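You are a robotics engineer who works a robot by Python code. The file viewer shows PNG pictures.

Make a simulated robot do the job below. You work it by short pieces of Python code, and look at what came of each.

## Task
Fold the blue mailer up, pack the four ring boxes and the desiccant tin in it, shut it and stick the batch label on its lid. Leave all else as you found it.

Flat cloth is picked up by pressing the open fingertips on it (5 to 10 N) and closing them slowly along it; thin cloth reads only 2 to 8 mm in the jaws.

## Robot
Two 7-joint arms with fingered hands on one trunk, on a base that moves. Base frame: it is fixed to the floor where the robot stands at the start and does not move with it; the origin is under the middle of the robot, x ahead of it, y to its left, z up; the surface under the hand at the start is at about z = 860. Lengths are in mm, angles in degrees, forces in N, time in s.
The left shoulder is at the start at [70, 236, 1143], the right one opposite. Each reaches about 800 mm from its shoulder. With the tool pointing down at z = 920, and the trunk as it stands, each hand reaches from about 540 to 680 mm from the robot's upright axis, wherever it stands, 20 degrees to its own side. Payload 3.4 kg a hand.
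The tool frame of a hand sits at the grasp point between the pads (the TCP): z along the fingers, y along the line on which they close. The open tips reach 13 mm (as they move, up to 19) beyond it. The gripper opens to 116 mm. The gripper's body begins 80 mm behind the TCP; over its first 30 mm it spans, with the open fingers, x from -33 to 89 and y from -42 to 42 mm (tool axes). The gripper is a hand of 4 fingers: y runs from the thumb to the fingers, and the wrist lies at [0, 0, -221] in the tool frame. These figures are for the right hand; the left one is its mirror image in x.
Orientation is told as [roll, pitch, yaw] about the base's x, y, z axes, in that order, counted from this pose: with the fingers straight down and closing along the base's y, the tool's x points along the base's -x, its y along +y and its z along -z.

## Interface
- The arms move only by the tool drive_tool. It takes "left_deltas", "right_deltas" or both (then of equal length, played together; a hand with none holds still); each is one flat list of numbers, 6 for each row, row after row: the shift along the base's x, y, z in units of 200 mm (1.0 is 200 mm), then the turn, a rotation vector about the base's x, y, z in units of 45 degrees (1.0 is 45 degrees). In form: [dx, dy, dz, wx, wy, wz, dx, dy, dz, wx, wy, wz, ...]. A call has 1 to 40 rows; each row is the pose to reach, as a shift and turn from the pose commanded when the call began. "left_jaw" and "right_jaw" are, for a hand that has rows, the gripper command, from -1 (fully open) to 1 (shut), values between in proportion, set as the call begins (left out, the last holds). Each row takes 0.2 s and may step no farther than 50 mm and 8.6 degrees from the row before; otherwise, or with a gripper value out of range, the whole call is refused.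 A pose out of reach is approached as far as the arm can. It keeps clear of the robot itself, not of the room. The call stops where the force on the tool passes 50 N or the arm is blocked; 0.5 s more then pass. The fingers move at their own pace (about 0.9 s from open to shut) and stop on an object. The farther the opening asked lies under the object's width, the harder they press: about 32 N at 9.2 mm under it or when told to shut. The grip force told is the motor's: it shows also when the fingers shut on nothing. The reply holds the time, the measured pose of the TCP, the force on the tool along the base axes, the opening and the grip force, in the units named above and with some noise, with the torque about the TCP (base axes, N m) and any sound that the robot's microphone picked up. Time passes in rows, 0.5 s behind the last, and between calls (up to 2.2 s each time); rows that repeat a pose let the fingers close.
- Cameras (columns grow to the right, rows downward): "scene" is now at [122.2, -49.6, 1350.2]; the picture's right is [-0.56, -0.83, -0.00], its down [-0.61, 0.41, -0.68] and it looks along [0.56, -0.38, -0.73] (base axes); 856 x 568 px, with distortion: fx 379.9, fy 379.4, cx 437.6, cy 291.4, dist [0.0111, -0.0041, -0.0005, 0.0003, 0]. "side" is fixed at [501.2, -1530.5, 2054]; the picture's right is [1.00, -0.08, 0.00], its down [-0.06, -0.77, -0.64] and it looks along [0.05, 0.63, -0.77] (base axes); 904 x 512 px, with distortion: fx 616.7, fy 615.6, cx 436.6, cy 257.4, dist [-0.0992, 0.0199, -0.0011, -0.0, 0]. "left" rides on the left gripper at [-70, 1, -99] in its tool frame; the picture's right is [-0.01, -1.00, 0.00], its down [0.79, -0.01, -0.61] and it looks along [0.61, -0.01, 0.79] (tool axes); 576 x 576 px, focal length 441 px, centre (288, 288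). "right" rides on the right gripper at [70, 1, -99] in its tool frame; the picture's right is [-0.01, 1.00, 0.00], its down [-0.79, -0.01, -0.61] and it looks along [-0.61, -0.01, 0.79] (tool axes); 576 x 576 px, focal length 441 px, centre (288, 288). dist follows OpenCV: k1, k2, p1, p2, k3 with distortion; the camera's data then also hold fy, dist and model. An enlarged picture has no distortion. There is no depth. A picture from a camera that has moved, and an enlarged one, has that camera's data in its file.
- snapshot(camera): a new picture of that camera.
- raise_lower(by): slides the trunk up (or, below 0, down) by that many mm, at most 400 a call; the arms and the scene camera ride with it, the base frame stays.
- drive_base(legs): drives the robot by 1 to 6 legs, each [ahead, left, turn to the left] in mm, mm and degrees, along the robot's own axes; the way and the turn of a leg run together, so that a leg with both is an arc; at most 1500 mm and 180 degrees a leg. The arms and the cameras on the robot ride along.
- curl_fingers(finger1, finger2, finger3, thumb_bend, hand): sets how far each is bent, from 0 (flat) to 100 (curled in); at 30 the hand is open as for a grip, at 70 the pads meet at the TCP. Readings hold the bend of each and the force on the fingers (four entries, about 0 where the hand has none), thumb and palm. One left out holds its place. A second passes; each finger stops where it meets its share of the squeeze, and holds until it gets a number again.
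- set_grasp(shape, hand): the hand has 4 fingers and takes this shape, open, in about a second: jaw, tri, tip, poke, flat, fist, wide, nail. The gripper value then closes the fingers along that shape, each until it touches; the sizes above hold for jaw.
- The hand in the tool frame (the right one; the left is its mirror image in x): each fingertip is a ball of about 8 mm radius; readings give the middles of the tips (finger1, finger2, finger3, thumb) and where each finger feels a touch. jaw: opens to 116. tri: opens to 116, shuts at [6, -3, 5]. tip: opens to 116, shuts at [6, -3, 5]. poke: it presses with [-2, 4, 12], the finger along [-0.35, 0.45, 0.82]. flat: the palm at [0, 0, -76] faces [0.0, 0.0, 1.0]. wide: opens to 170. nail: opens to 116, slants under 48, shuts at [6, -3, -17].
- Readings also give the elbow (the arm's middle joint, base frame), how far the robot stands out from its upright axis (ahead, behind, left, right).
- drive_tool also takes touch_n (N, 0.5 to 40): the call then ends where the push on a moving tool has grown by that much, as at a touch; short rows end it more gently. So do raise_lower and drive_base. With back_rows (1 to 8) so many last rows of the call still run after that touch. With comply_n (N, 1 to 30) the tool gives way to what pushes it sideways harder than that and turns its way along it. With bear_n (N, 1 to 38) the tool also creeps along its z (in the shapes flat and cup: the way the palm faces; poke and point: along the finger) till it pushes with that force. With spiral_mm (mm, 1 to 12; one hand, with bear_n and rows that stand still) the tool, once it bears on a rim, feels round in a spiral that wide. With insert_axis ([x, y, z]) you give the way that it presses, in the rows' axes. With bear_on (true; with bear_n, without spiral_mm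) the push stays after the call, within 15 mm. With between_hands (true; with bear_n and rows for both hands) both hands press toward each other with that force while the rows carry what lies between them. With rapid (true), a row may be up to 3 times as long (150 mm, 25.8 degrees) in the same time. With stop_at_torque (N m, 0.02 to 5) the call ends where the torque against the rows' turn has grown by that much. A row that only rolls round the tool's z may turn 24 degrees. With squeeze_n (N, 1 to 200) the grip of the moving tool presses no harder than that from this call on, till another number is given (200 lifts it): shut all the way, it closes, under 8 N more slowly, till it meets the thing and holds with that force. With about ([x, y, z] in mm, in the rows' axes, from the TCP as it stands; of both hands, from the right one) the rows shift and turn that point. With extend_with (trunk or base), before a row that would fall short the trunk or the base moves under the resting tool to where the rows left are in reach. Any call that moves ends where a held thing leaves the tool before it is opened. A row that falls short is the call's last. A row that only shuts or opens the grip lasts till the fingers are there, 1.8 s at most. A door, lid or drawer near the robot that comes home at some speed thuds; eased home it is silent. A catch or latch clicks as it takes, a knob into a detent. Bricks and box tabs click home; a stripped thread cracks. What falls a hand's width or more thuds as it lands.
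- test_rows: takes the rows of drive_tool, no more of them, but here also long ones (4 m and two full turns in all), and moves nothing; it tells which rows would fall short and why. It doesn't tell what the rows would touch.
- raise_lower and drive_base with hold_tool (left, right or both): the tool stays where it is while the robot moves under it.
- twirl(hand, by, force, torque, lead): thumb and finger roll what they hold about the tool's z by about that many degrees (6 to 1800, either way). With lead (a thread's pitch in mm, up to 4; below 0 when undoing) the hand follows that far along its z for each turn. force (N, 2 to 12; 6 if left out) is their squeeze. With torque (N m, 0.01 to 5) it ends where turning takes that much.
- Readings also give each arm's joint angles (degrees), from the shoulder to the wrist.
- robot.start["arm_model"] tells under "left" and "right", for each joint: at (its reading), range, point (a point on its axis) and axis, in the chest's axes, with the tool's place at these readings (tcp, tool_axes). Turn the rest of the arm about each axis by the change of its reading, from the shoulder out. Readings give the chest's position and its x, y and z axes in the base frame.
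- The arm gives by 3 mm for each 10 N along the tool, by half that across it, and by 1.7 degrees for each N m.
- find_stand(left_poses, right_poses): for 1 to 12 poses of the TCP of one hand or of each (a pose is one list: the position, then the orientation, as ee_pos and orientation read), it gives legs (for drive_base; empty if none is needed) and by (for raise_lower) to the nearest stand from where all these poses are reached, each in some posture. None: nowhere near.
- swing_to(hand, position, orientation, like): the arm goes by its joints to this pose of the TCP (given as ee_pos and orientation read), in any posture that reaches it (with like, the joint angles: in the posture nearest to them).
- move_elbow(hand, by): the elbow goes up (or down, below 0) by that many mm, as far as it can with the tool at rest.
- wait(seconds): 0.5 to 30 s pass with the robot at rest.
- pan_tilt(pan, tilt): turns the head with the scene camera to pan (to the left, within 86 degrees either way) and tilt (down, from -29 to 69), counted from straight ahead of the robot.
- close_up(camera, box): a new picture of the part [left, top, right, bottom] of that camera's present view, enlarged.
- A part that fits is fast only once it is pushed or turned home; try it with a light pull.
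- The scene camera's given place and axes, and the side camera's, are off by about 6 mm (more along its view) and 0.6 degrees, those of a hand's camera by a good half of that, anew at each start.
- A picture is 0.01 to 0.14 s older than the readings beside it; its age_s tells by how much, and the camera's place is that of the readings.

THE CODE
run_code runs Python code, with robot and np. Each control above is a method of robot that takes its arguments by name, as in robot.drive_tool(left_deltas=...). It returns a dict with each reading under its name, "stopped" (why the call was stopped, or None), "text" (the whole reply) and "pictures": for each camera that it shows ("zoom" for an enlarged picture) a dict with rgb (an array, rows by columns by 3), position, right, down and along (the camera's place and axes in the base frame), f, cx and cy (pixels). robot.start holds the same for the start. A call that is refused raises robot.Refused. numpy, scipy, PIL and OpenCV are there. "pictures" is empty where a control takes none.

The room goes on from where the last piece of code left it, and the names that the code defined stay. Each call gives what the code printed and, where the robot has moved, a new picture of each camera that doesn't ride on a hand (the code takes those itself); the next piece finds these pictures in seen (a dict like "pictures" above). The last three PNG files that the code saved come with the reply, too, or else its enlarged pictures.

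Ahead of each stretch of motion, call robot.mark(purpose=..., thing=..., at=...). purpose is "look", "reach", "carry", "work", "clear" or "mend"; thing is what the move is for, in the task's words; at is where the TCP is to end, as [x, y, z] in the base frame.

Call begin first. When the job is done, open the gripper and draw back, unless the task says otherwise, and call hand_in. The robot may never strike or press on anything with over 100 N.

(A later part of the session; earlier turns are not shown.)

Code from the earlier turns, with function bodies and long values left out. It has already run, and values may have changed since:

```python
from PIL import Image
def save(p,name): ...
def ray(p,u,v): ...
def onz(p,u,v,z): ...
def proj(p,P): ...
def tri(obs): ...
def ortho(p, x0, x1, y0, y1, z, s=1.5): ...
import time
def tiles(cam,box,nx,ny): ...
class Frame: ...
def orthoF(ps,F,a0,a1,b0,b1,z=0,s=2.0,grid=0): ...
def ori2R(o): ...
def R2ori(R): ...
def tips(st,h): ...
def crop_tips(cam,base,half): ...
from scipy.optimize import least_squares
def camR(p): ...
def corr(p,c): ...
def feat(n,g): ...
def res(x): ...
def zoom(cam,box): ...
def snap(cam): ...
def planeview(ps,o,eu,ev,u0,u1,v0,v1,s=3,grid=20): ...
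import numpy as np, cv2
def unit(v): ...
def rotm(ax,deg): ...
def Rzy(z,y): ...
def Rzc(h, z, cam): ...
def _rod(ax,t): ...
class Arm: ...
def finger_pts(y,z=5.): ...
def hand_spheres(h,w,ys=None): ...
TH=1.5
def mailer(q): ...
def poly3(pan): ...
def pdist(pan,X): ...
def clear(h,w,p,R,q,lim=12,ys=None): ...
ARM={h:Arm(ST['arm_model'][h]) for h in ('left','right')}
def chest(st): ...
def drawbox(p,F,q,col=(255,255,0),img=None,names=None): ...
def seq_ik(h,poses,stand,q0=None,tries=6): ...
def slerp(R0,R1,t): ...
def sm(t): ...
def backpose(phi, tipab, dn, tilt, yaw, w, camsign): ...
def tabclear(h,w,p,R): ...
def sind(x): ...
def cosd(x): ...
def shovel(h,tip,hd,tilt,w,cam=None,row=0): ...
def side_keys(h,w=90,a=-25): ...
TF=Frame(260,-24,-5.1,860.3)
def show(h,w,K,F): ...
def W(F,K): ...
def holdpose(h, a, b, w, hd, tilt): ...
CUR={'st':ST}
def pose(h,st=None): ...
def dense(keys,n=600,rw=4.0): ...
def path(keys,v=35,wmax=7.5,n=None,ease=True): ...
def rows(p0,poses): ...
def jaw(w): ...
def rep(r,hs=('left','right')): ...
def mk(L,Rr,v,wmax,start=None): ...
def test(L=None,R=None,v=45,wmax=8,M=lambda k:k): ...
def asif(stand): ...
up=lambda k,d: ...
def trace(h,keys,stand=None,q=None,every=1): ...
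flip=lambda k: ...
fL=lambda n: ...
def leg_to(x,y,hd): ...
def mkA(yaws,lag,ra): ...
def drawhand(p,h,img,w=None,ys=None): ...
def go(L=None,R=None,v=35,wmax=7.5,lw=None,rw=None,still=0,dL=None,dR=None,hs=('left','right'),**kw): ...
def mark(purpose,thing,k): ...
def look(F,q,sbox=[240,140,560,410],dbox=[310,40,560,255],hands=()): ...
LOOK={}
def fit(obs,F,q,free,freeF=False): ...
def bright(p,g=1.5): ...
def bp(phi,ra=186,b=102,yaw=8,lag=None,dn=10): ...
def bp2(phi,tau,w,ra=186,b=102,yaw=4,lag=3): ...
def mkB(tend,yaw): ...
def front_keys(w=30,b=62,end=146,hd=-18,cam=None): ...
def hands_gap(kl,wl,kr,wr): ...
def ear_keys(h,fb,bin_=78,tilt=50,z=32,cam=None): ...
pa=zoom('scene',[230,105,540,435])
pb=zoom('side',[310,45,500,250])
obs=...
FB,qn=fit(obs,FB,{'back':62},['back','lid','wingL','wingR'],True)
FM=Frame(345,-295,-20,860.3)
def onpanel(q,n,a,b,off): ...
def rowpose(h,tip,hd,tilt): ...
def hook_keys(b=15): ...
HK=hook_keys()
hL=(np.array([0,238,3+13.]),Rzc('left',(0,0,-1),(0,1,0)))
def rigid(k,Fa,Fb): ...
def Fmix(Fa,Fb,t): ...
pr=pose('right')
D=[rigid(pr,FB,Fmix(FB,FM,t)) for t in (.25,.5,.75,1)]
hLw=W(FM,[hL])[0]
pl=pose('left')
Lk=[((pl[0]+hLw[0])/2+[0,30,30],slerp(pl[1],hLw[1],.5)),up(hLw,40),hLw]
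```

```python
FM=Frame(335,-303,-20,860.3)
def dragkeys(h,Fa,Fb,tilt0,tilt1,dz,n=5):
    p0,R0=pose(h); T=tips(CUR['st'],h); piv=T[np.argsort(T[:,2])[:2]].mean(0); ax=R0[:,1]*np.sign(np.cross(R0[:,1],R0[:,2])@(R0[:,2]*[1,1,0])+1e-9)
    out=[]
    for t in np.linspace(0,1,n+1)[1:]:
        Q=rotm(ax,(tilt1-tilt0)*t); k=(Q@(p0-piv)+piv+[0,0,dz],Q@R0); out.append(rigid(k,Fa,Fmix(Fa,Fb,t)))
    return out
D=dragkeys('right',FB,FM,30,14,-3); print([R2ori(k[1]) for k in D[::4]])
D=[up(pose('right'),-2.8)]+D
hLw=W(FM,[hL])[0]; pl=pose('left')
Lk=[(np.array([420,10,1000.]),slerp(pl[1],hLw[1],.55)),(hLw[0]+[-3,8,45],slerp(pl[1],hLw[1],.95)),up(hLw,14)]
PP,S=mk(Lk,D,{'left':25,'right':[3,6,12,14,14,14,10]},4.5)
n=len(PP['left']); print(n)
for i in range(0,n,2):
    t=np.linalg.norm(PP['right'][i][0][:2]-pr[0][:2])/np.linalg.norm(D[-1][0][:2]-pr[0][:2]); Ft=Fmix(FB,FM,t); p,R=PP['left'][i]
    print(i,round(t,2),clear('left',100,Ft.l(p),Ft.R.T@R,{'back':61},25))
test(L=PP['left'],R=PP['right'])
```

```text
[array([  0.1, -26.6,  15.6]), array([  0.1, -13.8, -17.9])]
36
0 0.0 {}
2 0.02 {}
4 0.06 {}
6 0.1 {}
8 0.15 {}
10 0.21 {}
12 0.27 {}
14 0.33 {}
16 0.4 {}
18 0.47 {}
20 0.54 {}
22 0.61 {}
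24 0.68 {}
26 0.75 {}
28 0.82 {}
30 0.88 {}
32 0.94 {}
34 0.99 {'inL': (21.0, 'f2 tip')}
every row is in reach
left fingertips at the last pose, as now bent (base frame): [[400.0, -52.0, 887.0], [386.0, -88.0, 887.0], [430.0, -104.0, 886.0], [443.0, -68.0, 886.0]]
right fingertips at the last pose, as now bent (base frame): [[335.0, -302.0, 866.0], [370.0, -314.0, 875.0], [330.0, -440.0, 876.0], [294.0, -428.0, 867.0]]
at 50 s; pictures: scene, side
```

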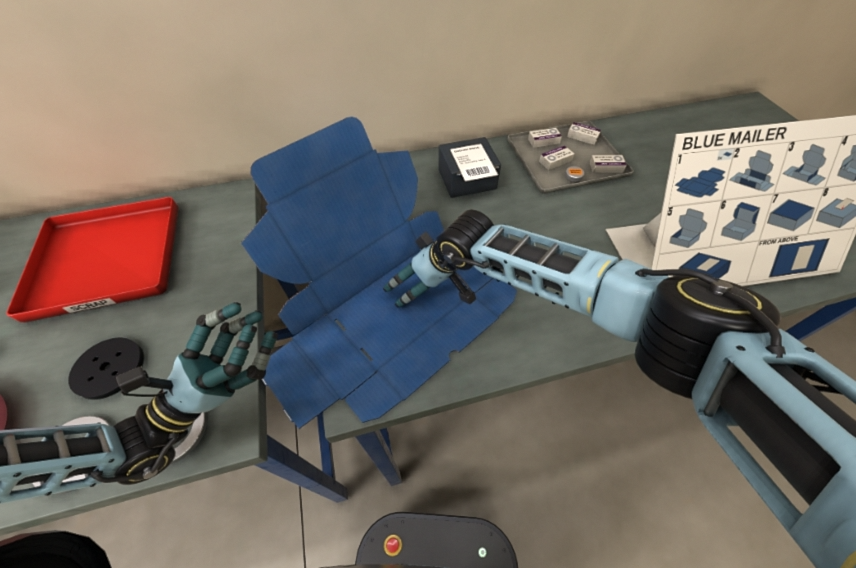

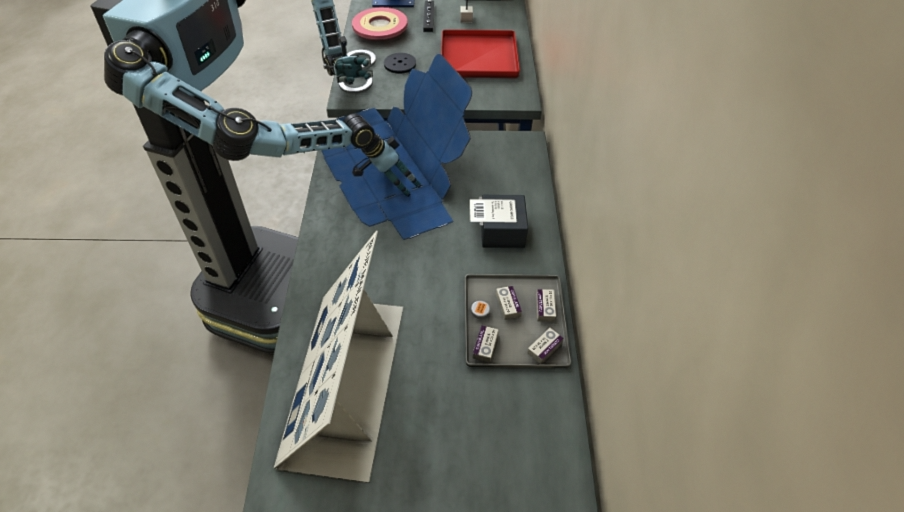

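```python
mark('carry','blue mailer: slide it nearer',D[-1])
r=go(L=Lk,R=D,v={'left':25,'right':[3,6,12,14,14,14,10]},wmax=7.5,lw=100)
look(FM,{'back':61,'lid':1},sbox=[260,100,620,440],dbox=[270,60,520,290])
```

```text
rows 23
t 55.6 stopped: None
  left [415.6, -77.3, 891.1] [-0.2, -0.1, 69.9] F [-1.3, 0.4, 0.4] T [0.04, 0.01, -0.01] w 100.3 g 0.0 ff [0.1, 0.1, 0.1, 0.0, 0.0, 0.0] q [48, 48, -72, 102, 60, -81, -124]
  right [331.9, -371.3, 877.5] [-0.1, -14.2, -17.8] F [2.6, 0.6, 6.4] T [-0.02, 0.07, 0.02] w 116.1 g 0.0 ff [2.6, 0.0, 0.1, 0.0, 3.9, 0.1] q [60, 33, -91, 96, -130, 69, 153]
  > right_touch: [[20.6, 66.9, 11.0], -, -, [20.8, -67.5, 11.5]]
  > left joints allow a turn about the tool's z of: [50.0, -350.0]
  > right joints allow a turn about the tool's z of: [50.0, -340.0]
at 56 s; pictures: scene, side, a.png, b.png
```

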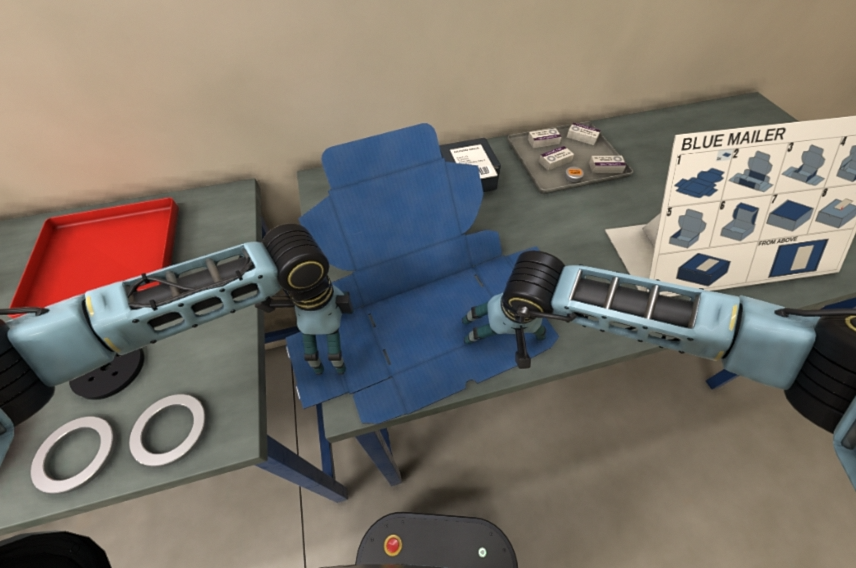

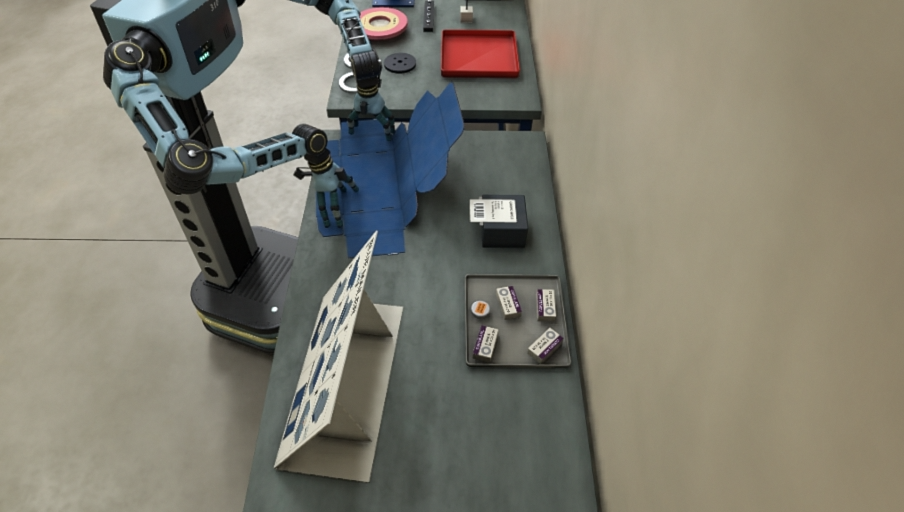

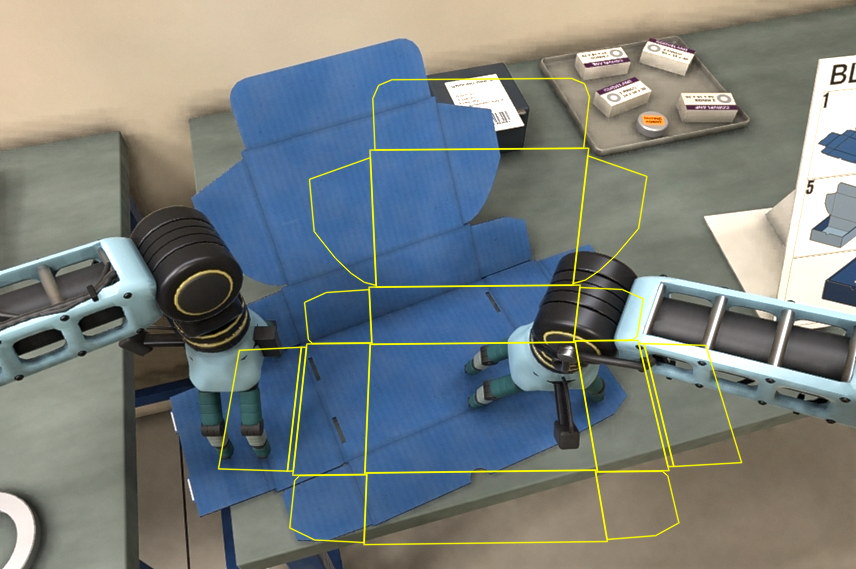

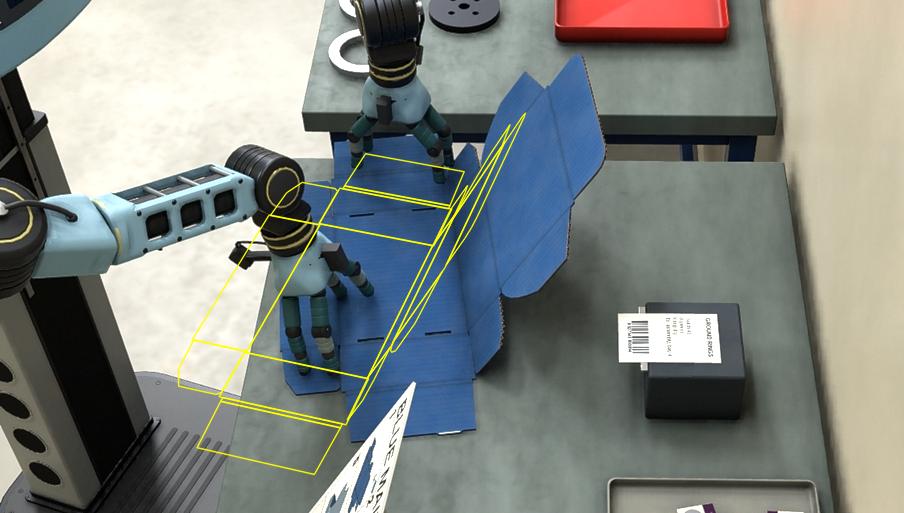

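```python
pa=zoom('scene',[270,110,590,440]); Image.fromarray(bright(pa,1.8)).save('a.png')
pb=zoom('side',[300,70,480,265]); Image.fromarray(bright(pb,1.8)).save('b.png')
```

```text
at 56 s; pictures: a.png, b.png
```

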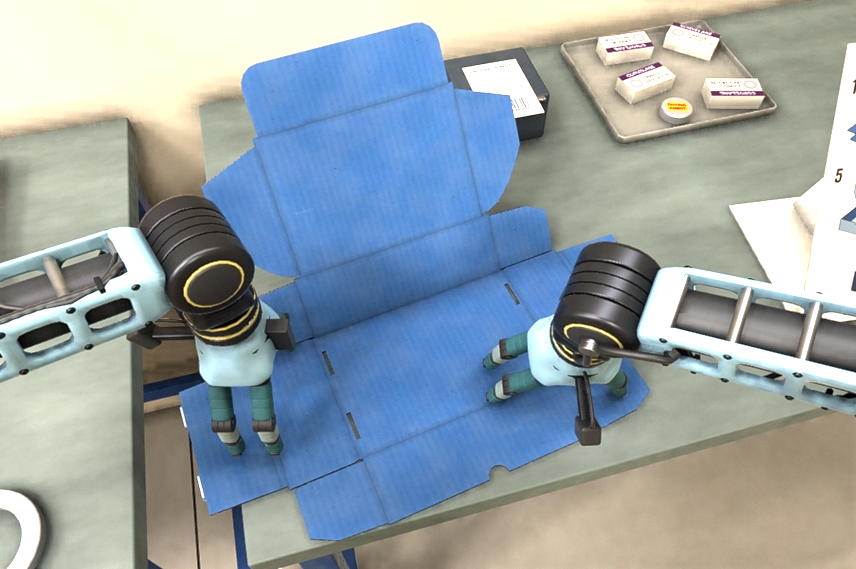

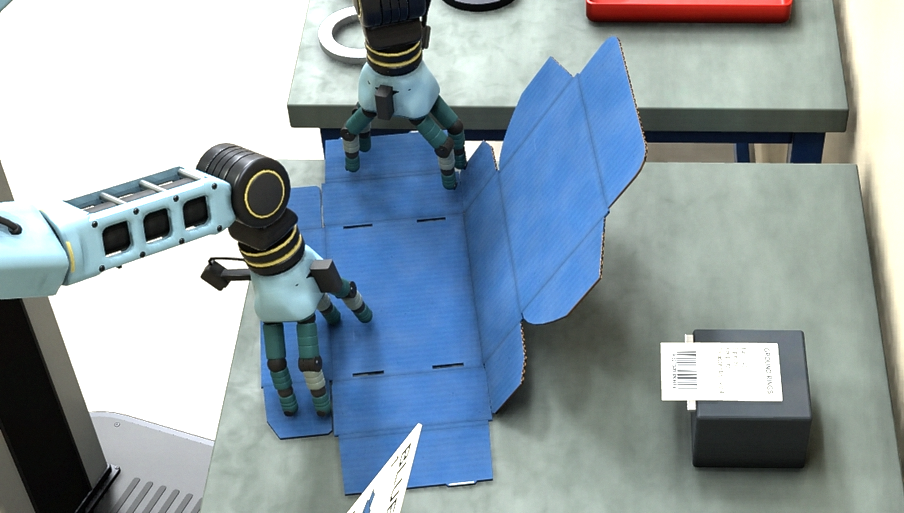

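```python
obs=[(pa,'inL',(-71.7,271.6,1.5),(211,514)),(pa,'inL',(71.7,271.6,1.5),(181,389)),(pa,'earFL',(-133,191.5,1.5),(311,539)),(pa,'base',(-78,119,1.5),(362,460)),(pa,'base',(41,114.2,1.5),(328,363)),(pa,'base',(41,-114.2,1.5),(513,294)),
(pa,'lid',(302.6,110,1.5),(253,139)),(pa,'lid',(302.6,-110,1.5),(452,82)),(pa,'back',(151,118,1.5),(294,280)),(pa,'back',(151,-118,1.5),(489,214)),
(pb,'inL',(-71.7,271.6,1.5),(325,140)),(pb,'inR',(71.7,-271.6,1.5),(493,479)),(pb,'inR',(-71.7,-271.6,1.5),(345,494)),(pb,'base',(-41,-114.2,1.5),(368,373)),(pb,'back',(151,-118,1.5),(523,322))]
FB,qn=fit(obs,FB,{'back':62},['back','lid'],True)
print(FB.l(tips(CUR['st'],'right'))); print(FB.l(tips(CUR['st'],'left'))); print(TF.l(tips(CUR['st'],'left')))
```

```text
{'back': np.float64(53.2), 'lid': np.float64(0.9)} [ 405.1 -264.8  860.3] 3.4 err [0.5 3.4 0.8 2.  1.  0.8 0.5 0.5 0.9 1.  0.8 0.6 0.6 0.9 1.1]
[[ -71.9  -33.4    7.4]
 [ -36.9  -47.5   16.7]
 [ -85.1 -170.5   16.7]
 [-119.6 -156.5    7.6]]
[[-23.8 227.5  25.8]
 [-39.6 192.4  25.5]
 [ 67.  145.4  25.8]
 [ 82.4 181.   25.8]]
[[108.6  -5.5  25.8]
 [ 98.2 -42.6  25.5]
 [210.6 -73.3  25.8]
 [220.5 -35.8  25.8]]
at 56 s; pictures: none, as the robot has not moved
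```

```python
p1=zoom('side',[400,70,480,130])
r=rep(robot.wait(seconds=4))
p2=zoom('side',[400,70,480,130])
Image.fromarray(np.vstack([drawbox(p1,FB,qn),drawbox(p2,FB,qn)])).save('a.png')
print(r['right_fingertips'])
p=snap('right'); Image.fromarray(drawbox(p,FB,qn)).save('b.png')
```

```text
t 59.6 stopped: None
  left [415.3, -77.6, 891.4] [-0.2, -0.1, 69.9] F [0.1, -0.2, -0.4] T [0.02, 0.02, 0.01] w 100.3 g 0.0 ff [0.1, 0.0, 0.0, 0.0, 0.0, 0.0] q [48, 48, -72, 102, 60, -81, -124]
  right [331.9, -371.2, 877.4] [0.1, -14.0, -17.7] F [0.0, 0.7, 5.3] T [-0.03, 0.12, -0.04] w 116.0 g 0.1 ff [2.6, 0.0, 0.0, 0.1, 3.4, 0.1] q [60, 33, -91, 95, -130, 69, 153]
  > right_touch: [[20.9, 67.0, 10.6], -, -, [19.7, -67.5, 10.8]]
[[19.6, 66.6, 5.0], [-19.3, 66.1, 5.3], [-18.9, -66.0, 5.4], [18.1, -65.1, 4.7]]
at 60 s; pictures: scene, side, a.png, b.png
```

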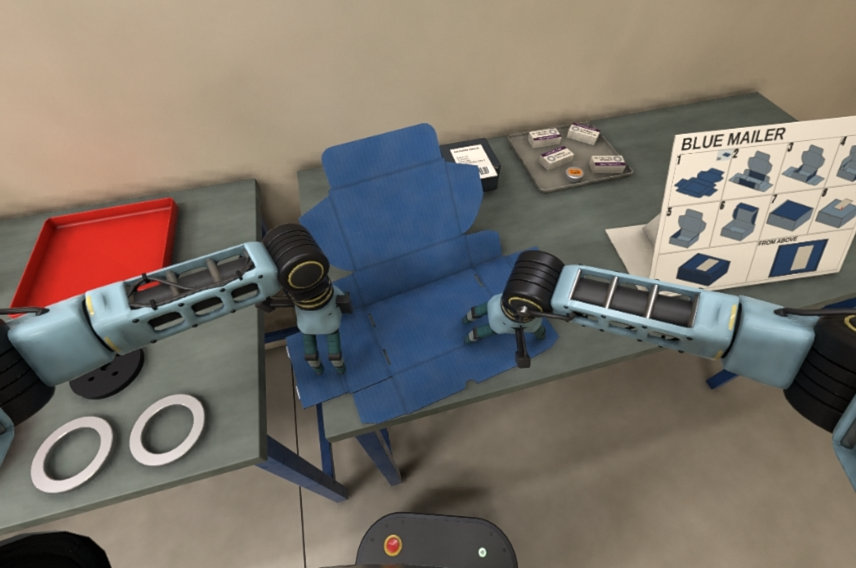

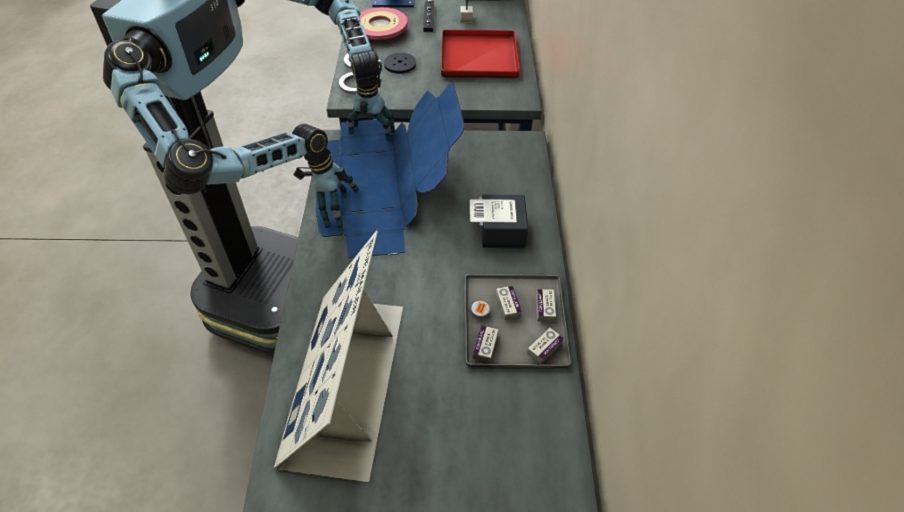

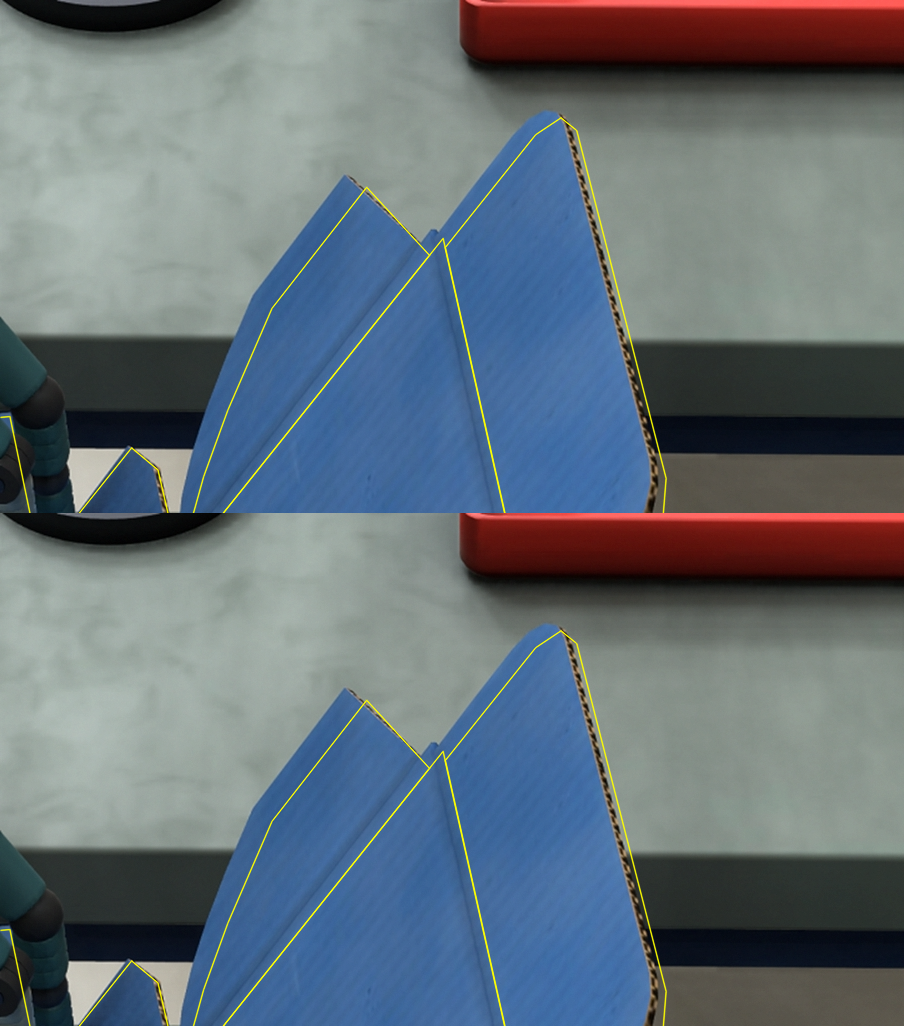

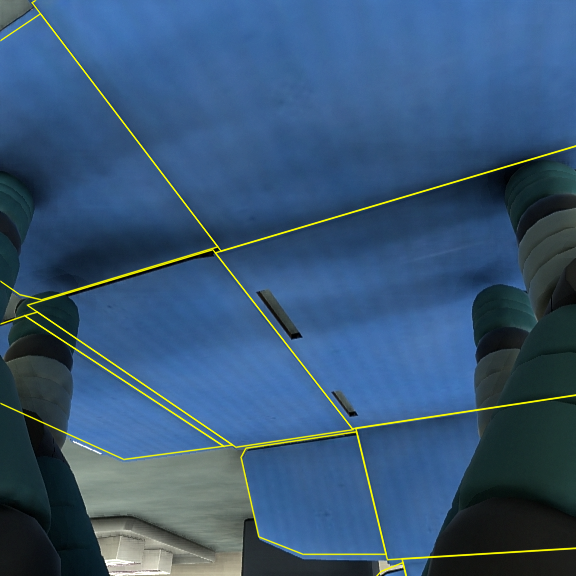

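```python
qn={'back':54.5,'lid':1}
hL=(np.array([0,238,14.0]),Rzc('left',(0,0,-1),(0,1,0)))
hLw=W(FB,[hL])[0]; pl=pose('left'); pr=pose('right')
hR=W(FB,[holdpose('right',-10,-45,116,0,10)])[0]; hR=up(hR,-2)
Lk=[(hLw[0]+FB.R@[-4,-15,17],slerp(pl[1],hLw[1],.75)),up(hLw,10),up(hLw,4)]
Rk=[up(pr,12),((pr[0]+hR[0])/2+[0,0,18],slerp(pr[1],hR[1],.5)),up(hR,12),up(hR,3)]
PP,S=mk(Lk,Rk,{'left':15,'right':[8,18,25,15,6]},7.5)
print([clear('left',100,FB.l(p),FB.R.T@R,qn,6) for p,R in PP['left']])
mark('mend','blue mailer: both hands on it, to slide it',hR)
r=go(L=Lk,R=Rk,v={'left':15,'right':[8,18,25,15,6]})
print(FB.l(tips(r,'left')),FB.l(tips(r,'right')))
```

```text
[{'earBL': (3.8, 'f4 tip')}, {}, {}, {}, {}, {}, {}, {'inL': (5.5, 'f1 tip')}, {'inL': (2.0, 'f1 tip')}]
rows 9
t 61.9 stopped: None
  left [390.5, -27.4, 878.2] [0.1, 0.1, 93.5] F [0.0, 0.5, -0.1] T [-0.01, -0.01, 0.0] w 100.3 g 0.0 ff [0.1, 0.0, 0.1, 0.0, 0.0, 0.0] q [40, 58, -70, 110, 58, -77, -100]
  right [415.0, -309.4, 879.6] [-0.3, -10.1, 3.5] F [0.2, -0.3, -0.2] T [0.02, -0.02, 0.0] w 114.6 g 0.0 ff [0.0, 0.0, 0.0, 0.0, 0.1, 0.0] q [64, 11, -89, 66, -118, 68, 122]
  > left joints allow a turn about the tool's z of: [70.0, -330.0]
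  > right joints allow a turn about the tool's z of: [70.0, -290.0]
[[-58.4 257.2  13.2]
 [-58.9 218.6  12.9]
 [ 57.6 218.2  12.6]
 [ 57.5 257.   12.6]] [[ -10.9   21.6   11.6]
 [  27.1   21.    17.1]
 [  26.7 -111.1   17.6]
 [ -11.5 -110.4   12.8]]
at 62 s; pictures: scene, side
```

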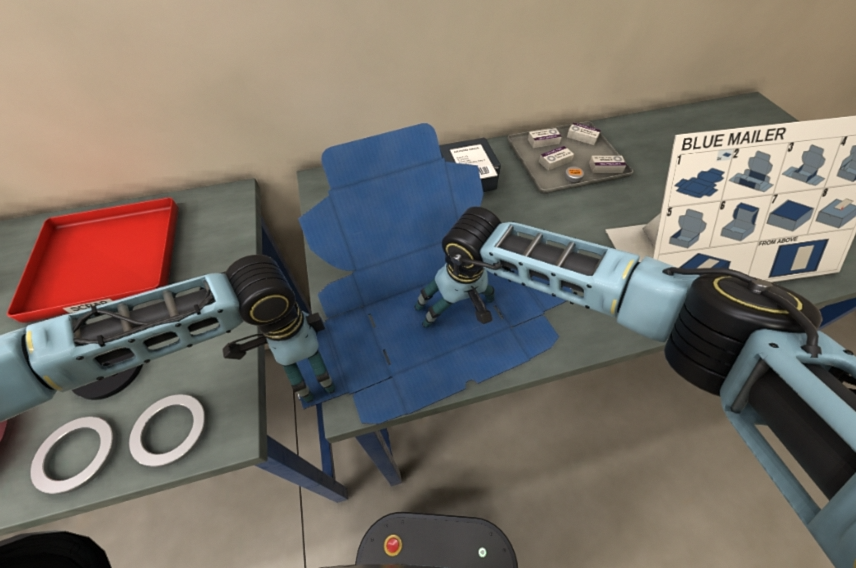

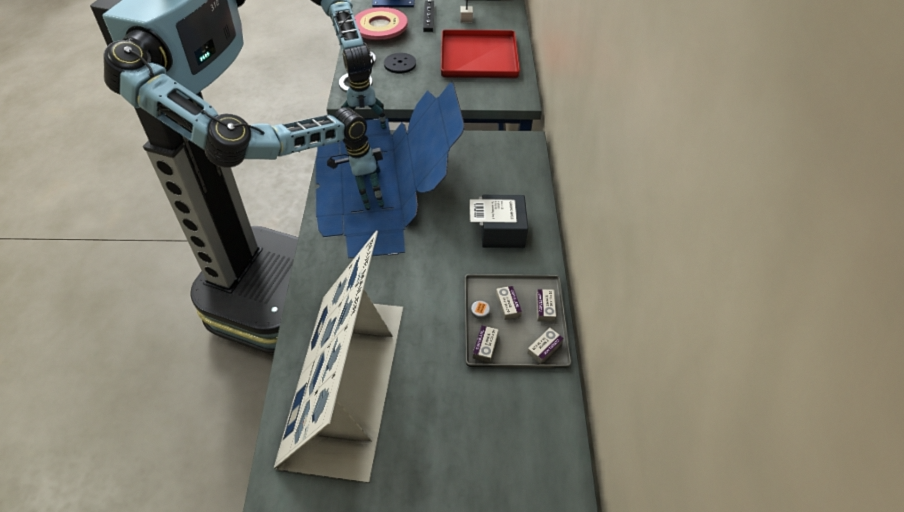

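```python
r=go(L=[up(pose('left'),-6.5)],R=[up(pose('right'),-6.5)],v=2.5,lw=116,still=1)
print(FB.l(tips(r,'left')),FB.l(tips(r,'right')))
```

```text
rows 4
t 62.9 stopped: None
  left [389.9, -27.6, 874.0] [0.0, 0.2, 93.4] F [1.4, 0.7, 8.2] T [0.04, 0.07, -0.01] w 115.8 g 0.0 ff [2.4, 2.0, 1.4, 0.0, 2.3, 0.1] q [40, 57, -70, 110, 58, -77, -101]
  right [413.7, -308.6, 877.0] [-0.1, -10.2, 3.3] F [1.6, 0.1, 6.8] T [-0.02, 0.14, -0.06] w 115.9 g 0.1 ff [3.1, 0.1, 0.1, 0.0, 3.7, 0.0] q [63, 11, -89, 66, -118, 67, 122]
  > left_touch: [[-18.7, 65.7, 10.7], [19.2, 66.1, 10.0], [19.0, -66.3, 11.2], [-18.6, -66.2, 9.9]]
  > right_touch: [[20.4, 66.7, 10.0], -, -, [20.3, -66.8, 11.5]]
  > left joints allow a turn about the tool's z of: [70.0, -330.0]
  > right joints allow a turn about the tool's z of: [70.0, -290.0]
[[-66.6 256.2   9. ]
 [-66.6 218.7   8.4]
 [ 65.  219.3   9.3]
 [ 65.4 256.7   8.6]] [[ -11.9   22.5    9.2]
 [  26.1   21.8   14.8]
 [  25.3 -110.3   14.8]
 [ -12.6 -111.4    9.1]]
at 63 s; pictures: scene, side
```

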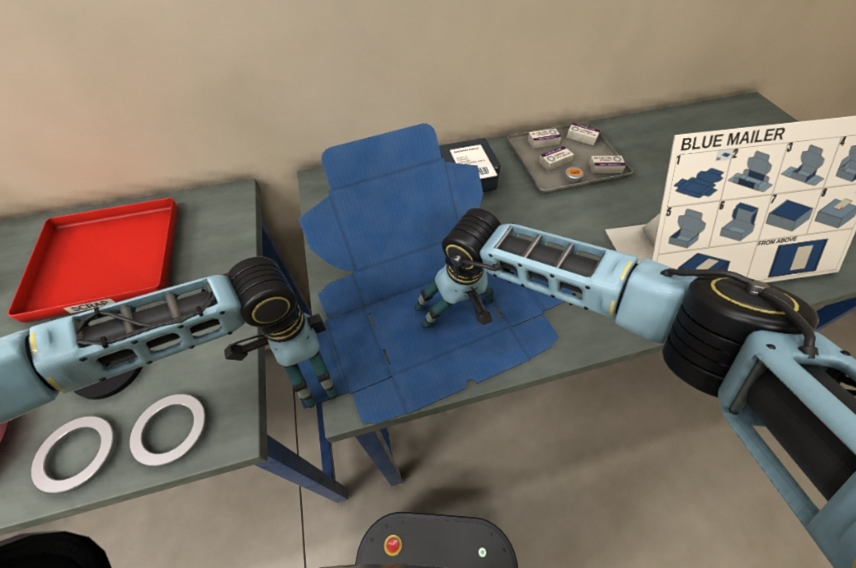

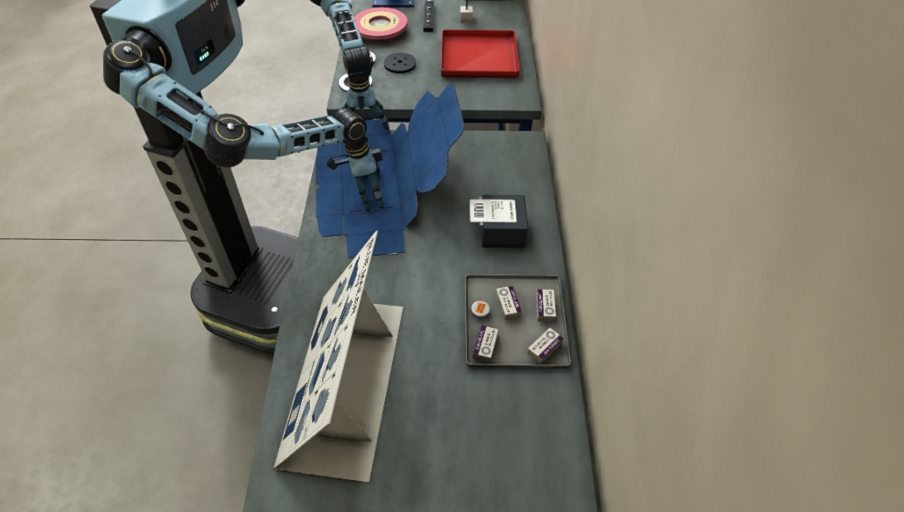

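```python
def drag(Fa,Fb,n=14,hs=('left','right'),dz=0,**kw):
    a={}
    for h in hs:
        p0=pose(h); P=[up(rigid(p0,Fa,Fmix(Fa,Fb,.6*sm(t)+.4*t)),dz*min(1,4*t)) for t in np.arange(1,n+1)/n]; a[h+'_deltas']=rows(p0,P)
    return rep(robot.drive_tool(**a,**kw))
FM=Frame(322,-300,-22,860.3)
mark('carry','blue mailer: slide it to the front edge',rigid(pose('right'),FB,FM))
r=drag(FB,FM,14,dz=-0.5)
look(FM,qn,sbox=[260,100,620,460],dbox=[270,60,520,290])
```

```text
t 66.2 stopped: None
  left [410.0, -79.0, 874.8] [-0.2, 0.0, 68.3] F [-1.1, 4.5, 10.5] T [0.02, -0.09, 0.11] w 115.8 g 0.0 ff [2.5, 2.1, 3.7, 0.1, 3.0, 0.0] q [46, 46, -73, 100, 58, -80, -125]
  right [311.6, -344.6, 877.3] [0.2, -10.0, -22.3] F [1.5, -0.8, 7.4] T [0.31, 0.01, -0.05] w 115.3 g 0.0 ff [6.0, 0.0, 0.0, 0.0, 2.0, 0.0] q [60, 30, -91, 96, -128, 73, 160]
  > left_touch: [[-18.8, 65.7, 11.2], [19.5, 65.6, 11.4], [19.1, -65.5, 11.2], [-19.2, -66.0, 11.1]]
  > right_touch: [[21.3, 68.4, 10.8], -, -, [18.9, -65.6, 11.1]]
  > left joints allow a turn about the tool's z of: [50.0, -350.0]
  > right joints allow a turn about the tool's z of: [40.0, -350.0]
at 66 s; pictures: scene, side, a.png, b.png
```

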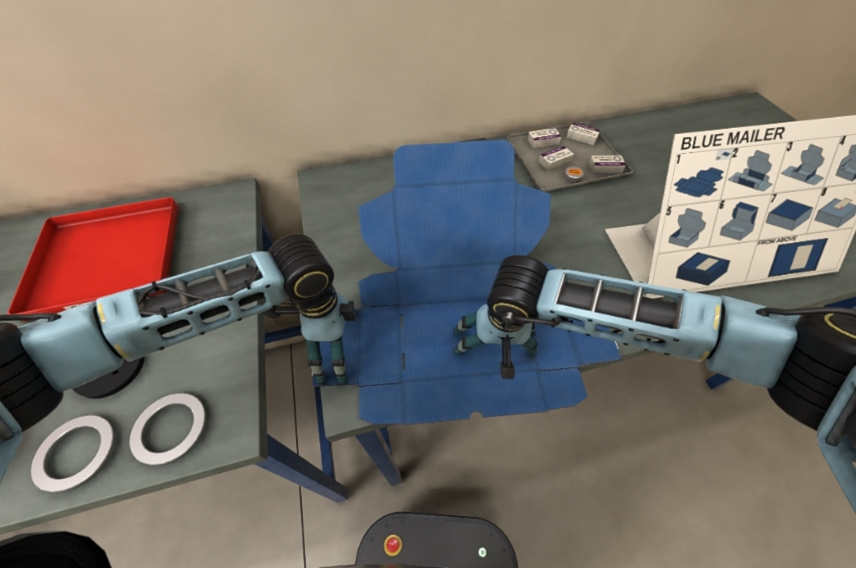

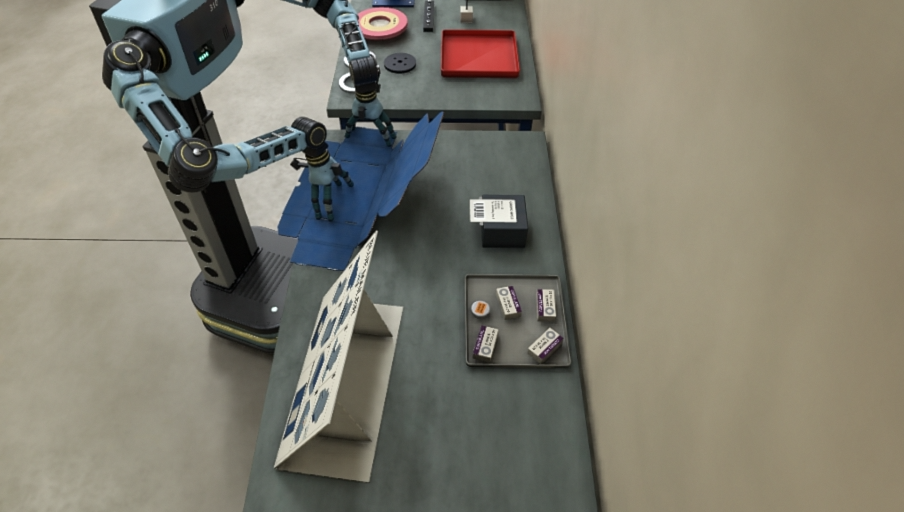

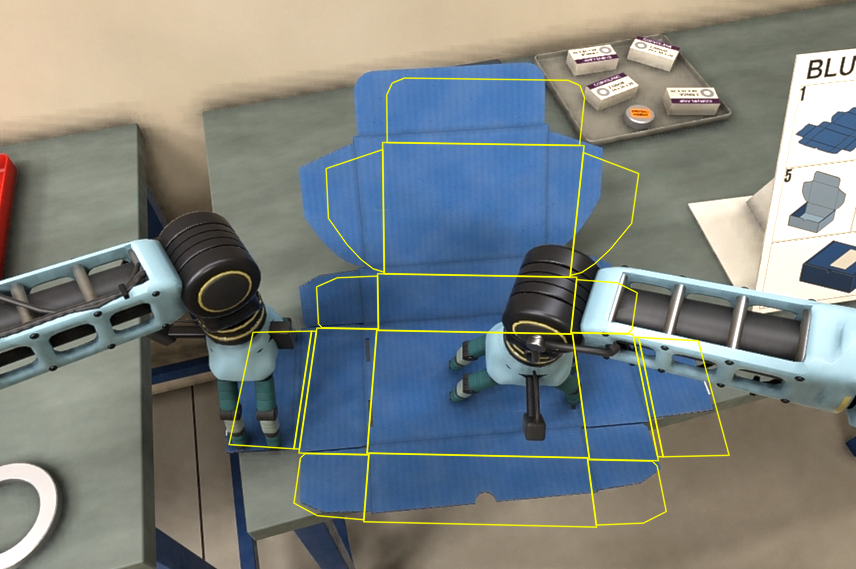

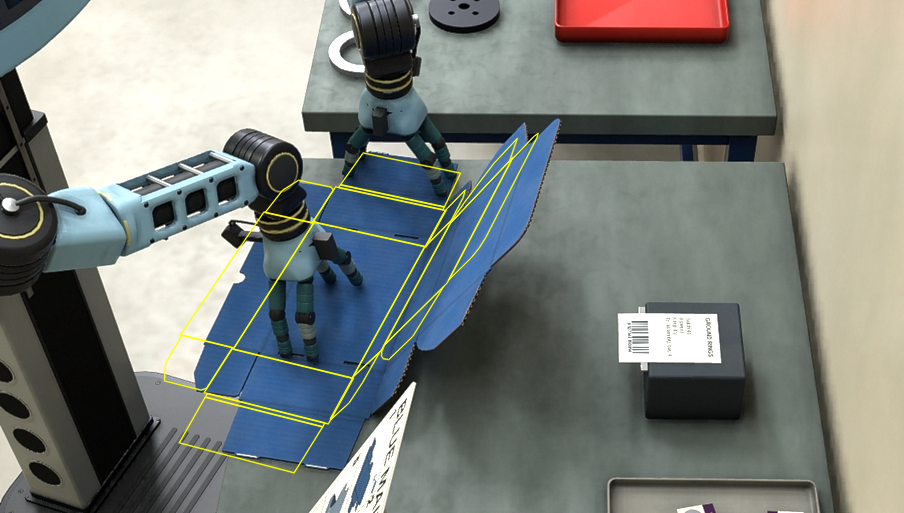

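```python
src3='''
from scipy.ndimage import distance_transform_edt, map_coordinates
def bluemask(p):
    im=cv2.GaussianBlur(p['rgb'],(3,3),0).astype(float); r,g,b=im[...,0],im[...,1],im[...,2]
    m=((b>1.28*g)&(b>1.7*r)&(b>22)).astype(np.uint8)
    return cv2.morphologyEx(cv2.morphologyEx(m,cv2.MORPH_CLOSE,np.ones((3,3))),cv2.MORPH_OPEN,np.ones((3,3)))>0
def robot_spheres(st=None):
    st=st or CUR['st']; c,Rc=chest(st); out=[]
    for h in ('left','right'):
        P,R=pose(h,st); S,N=hand_spheres(h,st[h+'_width']); out+=list(np.c_[S[:,:3]@R.T+P,S[:,3]+3])
        J=ARM[h].fk(np.array(st[h+'_joint angles']))[2]@Rc.T+c
        for a,b,r in ((J[5],J[3],55),(J[3],J[1],70)):
            out+=[np.r_[a+(b-a)*t,r] for t in np.linspace(0,1,12)]
    return np.array(out)
def robotmask(p):
    m=np.zeros(p['rgb'].shape[:2],np.uint8); S=robot_spheres(); uv=proj(p,S[:,:3]); d=(S[:,:3]-p['position'])@p['along']
    for (u,v),s,dd in zip(uv,S,d):
        if dd>20 and abs(u)<5000 and abs(v)<5000: cv2.circle(m,(int(u),int(v)),int(1.1*s[3]*p['f']/dd)+3,1,-1)
    return m>0
def autofit(ps,F,q,free,freeF=True,scales=(25,12,6,3,2),prior=.02,quiet=False):
    D=[]
    for p in ps:
        m=bluemask(p); sd=distance_transform_edt(~m)-distance_transform_edt(m); sd-=.5*np.sign(sd)
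        D.append((cv2.GaussianBlur(sd.astype(np.float32),(3,3),0),robotmask(p)))
    def un(x):
        qq=dict(q); qq.update(zip(free,[float(v) for v in x])); return (Frame(x[-3],x[-2],x[-1],F.o[2]) if freeF else F),qq
    x=np.array([q.get(k,0.) for k in free]+([F.o[0],F.o[1],F.th] if freeF else []),float); x0=x.copy()
    for sc in scales:
        FF,qq=un(x); M=mailer(qq); sel=[]
        for p,(sd,rm) in zip(ps,D):
            H,Wd=sd.shape; sil=np.zeros((H,Wd),np.uint8)
            for pan in M.values(): cv2.fillPoly(sil,[np.int32(proj(p,FF.w(poly3(pan)))*16)],1,8,4)
            sil=cv2.morphologyEx(sil,cv2.MORPH_CLOSE,np.ones((7,7))); ins=distance_transform_edt(sil); s={}
            for n,(R,t,P) in M.items():
                L=np.vstack([a+(b-a)*np.linspace(0,1,max(2,int(np.linalg.norm(b-a)/5)))[:-1,None] for a,b in zip(P,np.roll(P,-1,0))])
                side=np.sign((FF.l(p['position'])-t)@R[:,2]); L=np.c_[L,np.full(len(L),TH*side*.8)]
                uv=proj(p,FF.w(L@R.T+t)); i=np.int32(np.round(uv)); ok=(i[:,0]>3)&(i[:,0]<Wd-4)&(i[:,1]>3)&(i[:,1]<H-4); i[~ok]=0
                ok&=(ins[i[:,1],i[:,0]]<2.5)&~rm[i[:,1],i[:,0]]
                if ok.any(): s[n]=L[ok]
            sel.append(s)
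        def res(x):
            FF,qq=un(x); M=mailer(qq); r=[]
            for p,(sd,rm),s in zip(ps,D,sel):
                if not s: continue
                X=FF.w(np.vstack([L@M[n][0].T+M[n][1] for n,L in s.items()])); uv=proj(p,X)
                r.append(map_coordinates(sd,[uv[:,1],uv[:,0]],order=1,mode='nearest')*((X-p['position'])@p['along'])/p['f'])
            return np.r_[np.concatenate(r),(x-x0)*prior]
        def jac(x):
            return np.stack([(res(x+e*.3)-res(x-e*.3))/.6 for e in np.eye(len(x))],1)
        s=least_squares(res,x,jac,loss='cauchy',f_scale=sc/2,max_nfev=12); x=s.x
    FF,qq=un(x)
    if not quiet: print('fit',FF.o[:2],round(FF.th,1),{k:round(v,1) for k,v in qq.items()},'median',round(float(np.median(abs(s.fun))),2),'n',len(s.fun))
    return FF,qq
def look(F,q,free=None,sbox=[260,100,620,460],dbox=[260,50,510,290],freeF=True,hands=(),**kw):
    ps=[zoom('scene',sbox),zoom('side',dbox)]; LOOK['scene'],LOOK['side']=ps
    if free is not None: F,q=autofit(ps,F,q,free,freeF,**kw)
    for p,n in zip(ps,'ab'):
        img=drawbox(p,F,q,img=np.ascontiguousarray(bright(p,1.7)))
        for h in hands: drawhand(p,h,img)
        Image.fromarray(img).save(n+'.png')
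    return F,q
'''
open('vis.py','w').write(src3); exec(src3)
t0=time.time(); FB,qn=look(Frame(342,-297,-17,860.3),qn,['back','lid']); print(time.time()-t0)
print(FB.l(tips(CUR['st'],'left')),FB.l(tips(CUR['st'],'right')),TF.l(FB.o))
```

```text
fit [ 346.  -298.9] -15.4 {'back': 56.0, 'lid': -2.2} median 0.55 n 529
3.2427220344543457
[[-59.1 254.7   9.3]
 [-64.2 217.2   8.9]
 [ 66.7 203.6  10.2]
 [ 71.2 240.7   9.7]] [[ -31.4   12.9    8.7]
 [   6.6   10.    15.4]
 [  -9.4 -121.1   14.7]
 [ -45.8 -114.9    9.2]] [ 110.1 -266.1    0. ]
at 66 s; pictures: a.png, b.png
```

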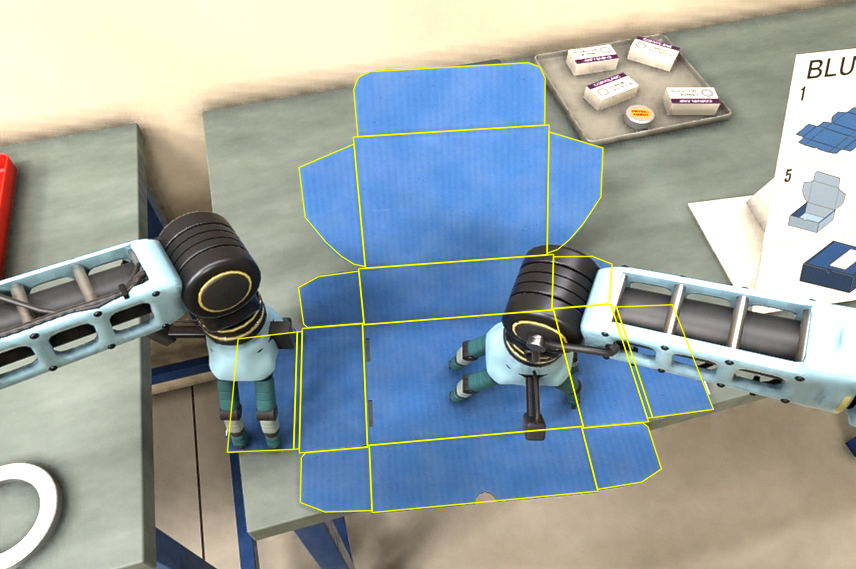

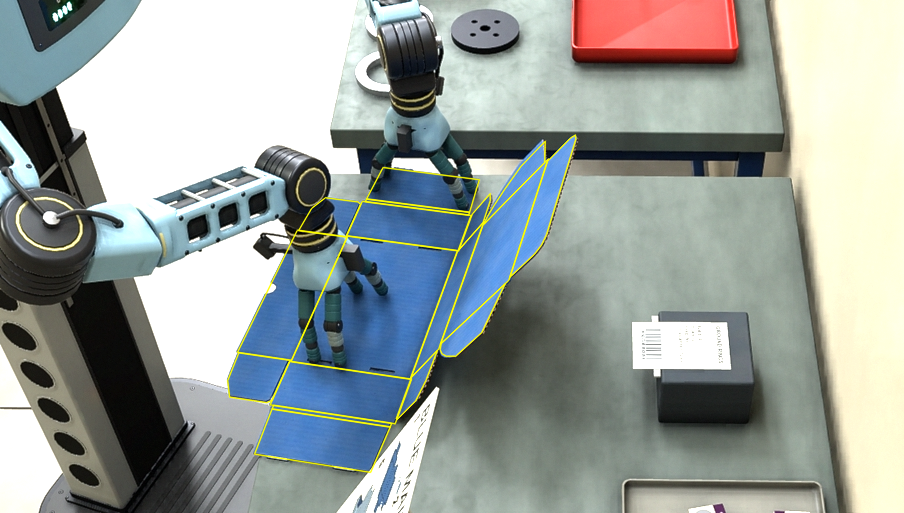

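```python
Ft=Frame(316,-300,-23,860.3)
n=7; a={}
for h in ('left','right'):
    p0=pose(h); P=[]
    for t in np.arange(1,n+1)/n:
        u=sm((t-.1)/.9); k=rigid(p0,FB,Fmix(FB,Ft,u))
        if h=='left': k=(k[0]+FB.R@[0,8*u,0],rotm((0,0,1),4*u)@k[1])
        P.append(up(k,(-1 if h=='left' else -2.5)*min(1,4*t)))
    a[h+'_deltas']=rows(p0,P)
mark('carry','blue mailer: slide it to the front edge',P[-1])
r=rep(robot.drive_tool(**a))
FB,qn=look(Frame(322,-298,-21,860.3),qn,['back','lid'])
print(FB.l(tips(r,'left')),FB.l(tips(r,'right')),TF.l(FB.o))
```

```text
t 68.3 stopped: None
  left [411.2, -84.4, 874.0] [0.2, 0.2, 64.7] F [-0.4, 1.4, 10.9] T [0.05, 0.03, 0.09] w 114.9 g 0.1 ff [3.9, 2.1, 2.7, 0.0, 2.3, 0.1] q [47, 46, -73, 99, 59, -80, -129]
  right [277.9, -339.2, 876.3] [-0.2, -10.1, -29.7] F [5.5, -2.1, 14.2] T [0.02, 0.17, 0.01] w 116.0 g 0.1 ff [6.5, 0.0, 0.0, 0.1, 9.4, 0.0] q [57, 34, -91, 104, -132, 77, 171]
  > left_touch: [[-19.0, 64.5, 10.9], [19.0, 64.7, 11.1], [18.8, -66.2, 10.5], [-19.8, -66.4, 10.6]]
  > right_touch: [[20.0, 69.1, 10.5], -, -, [19.5, -69.5, 9.5]]
  > left joints allow a turn about the tool's z of: [40.0, -350.0]
  > right joints allow a turn about the tool's z of: [30.0, -360.0]
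fit [ 337.5 -300.5] -18.0 {'back': 55.8, 'lid': -2.3} median 0.54 n 521
[[-58.6 255.1   8.9]
 [-64.9 217.7   8.5]
 [ 66.3 201.8   9. ]
 [ 71.3 238.9   9.9]] [[ -48.7   14.3    7.5]
 [ -11.8    5.4   13.9]
 [ -39.  -123.8   14.2]
 [ -74.6 -117.9    8.4]] [ 101.8 -268.5    0. ]
at 68 s; pictures: scene, side, a.png, b.png
```

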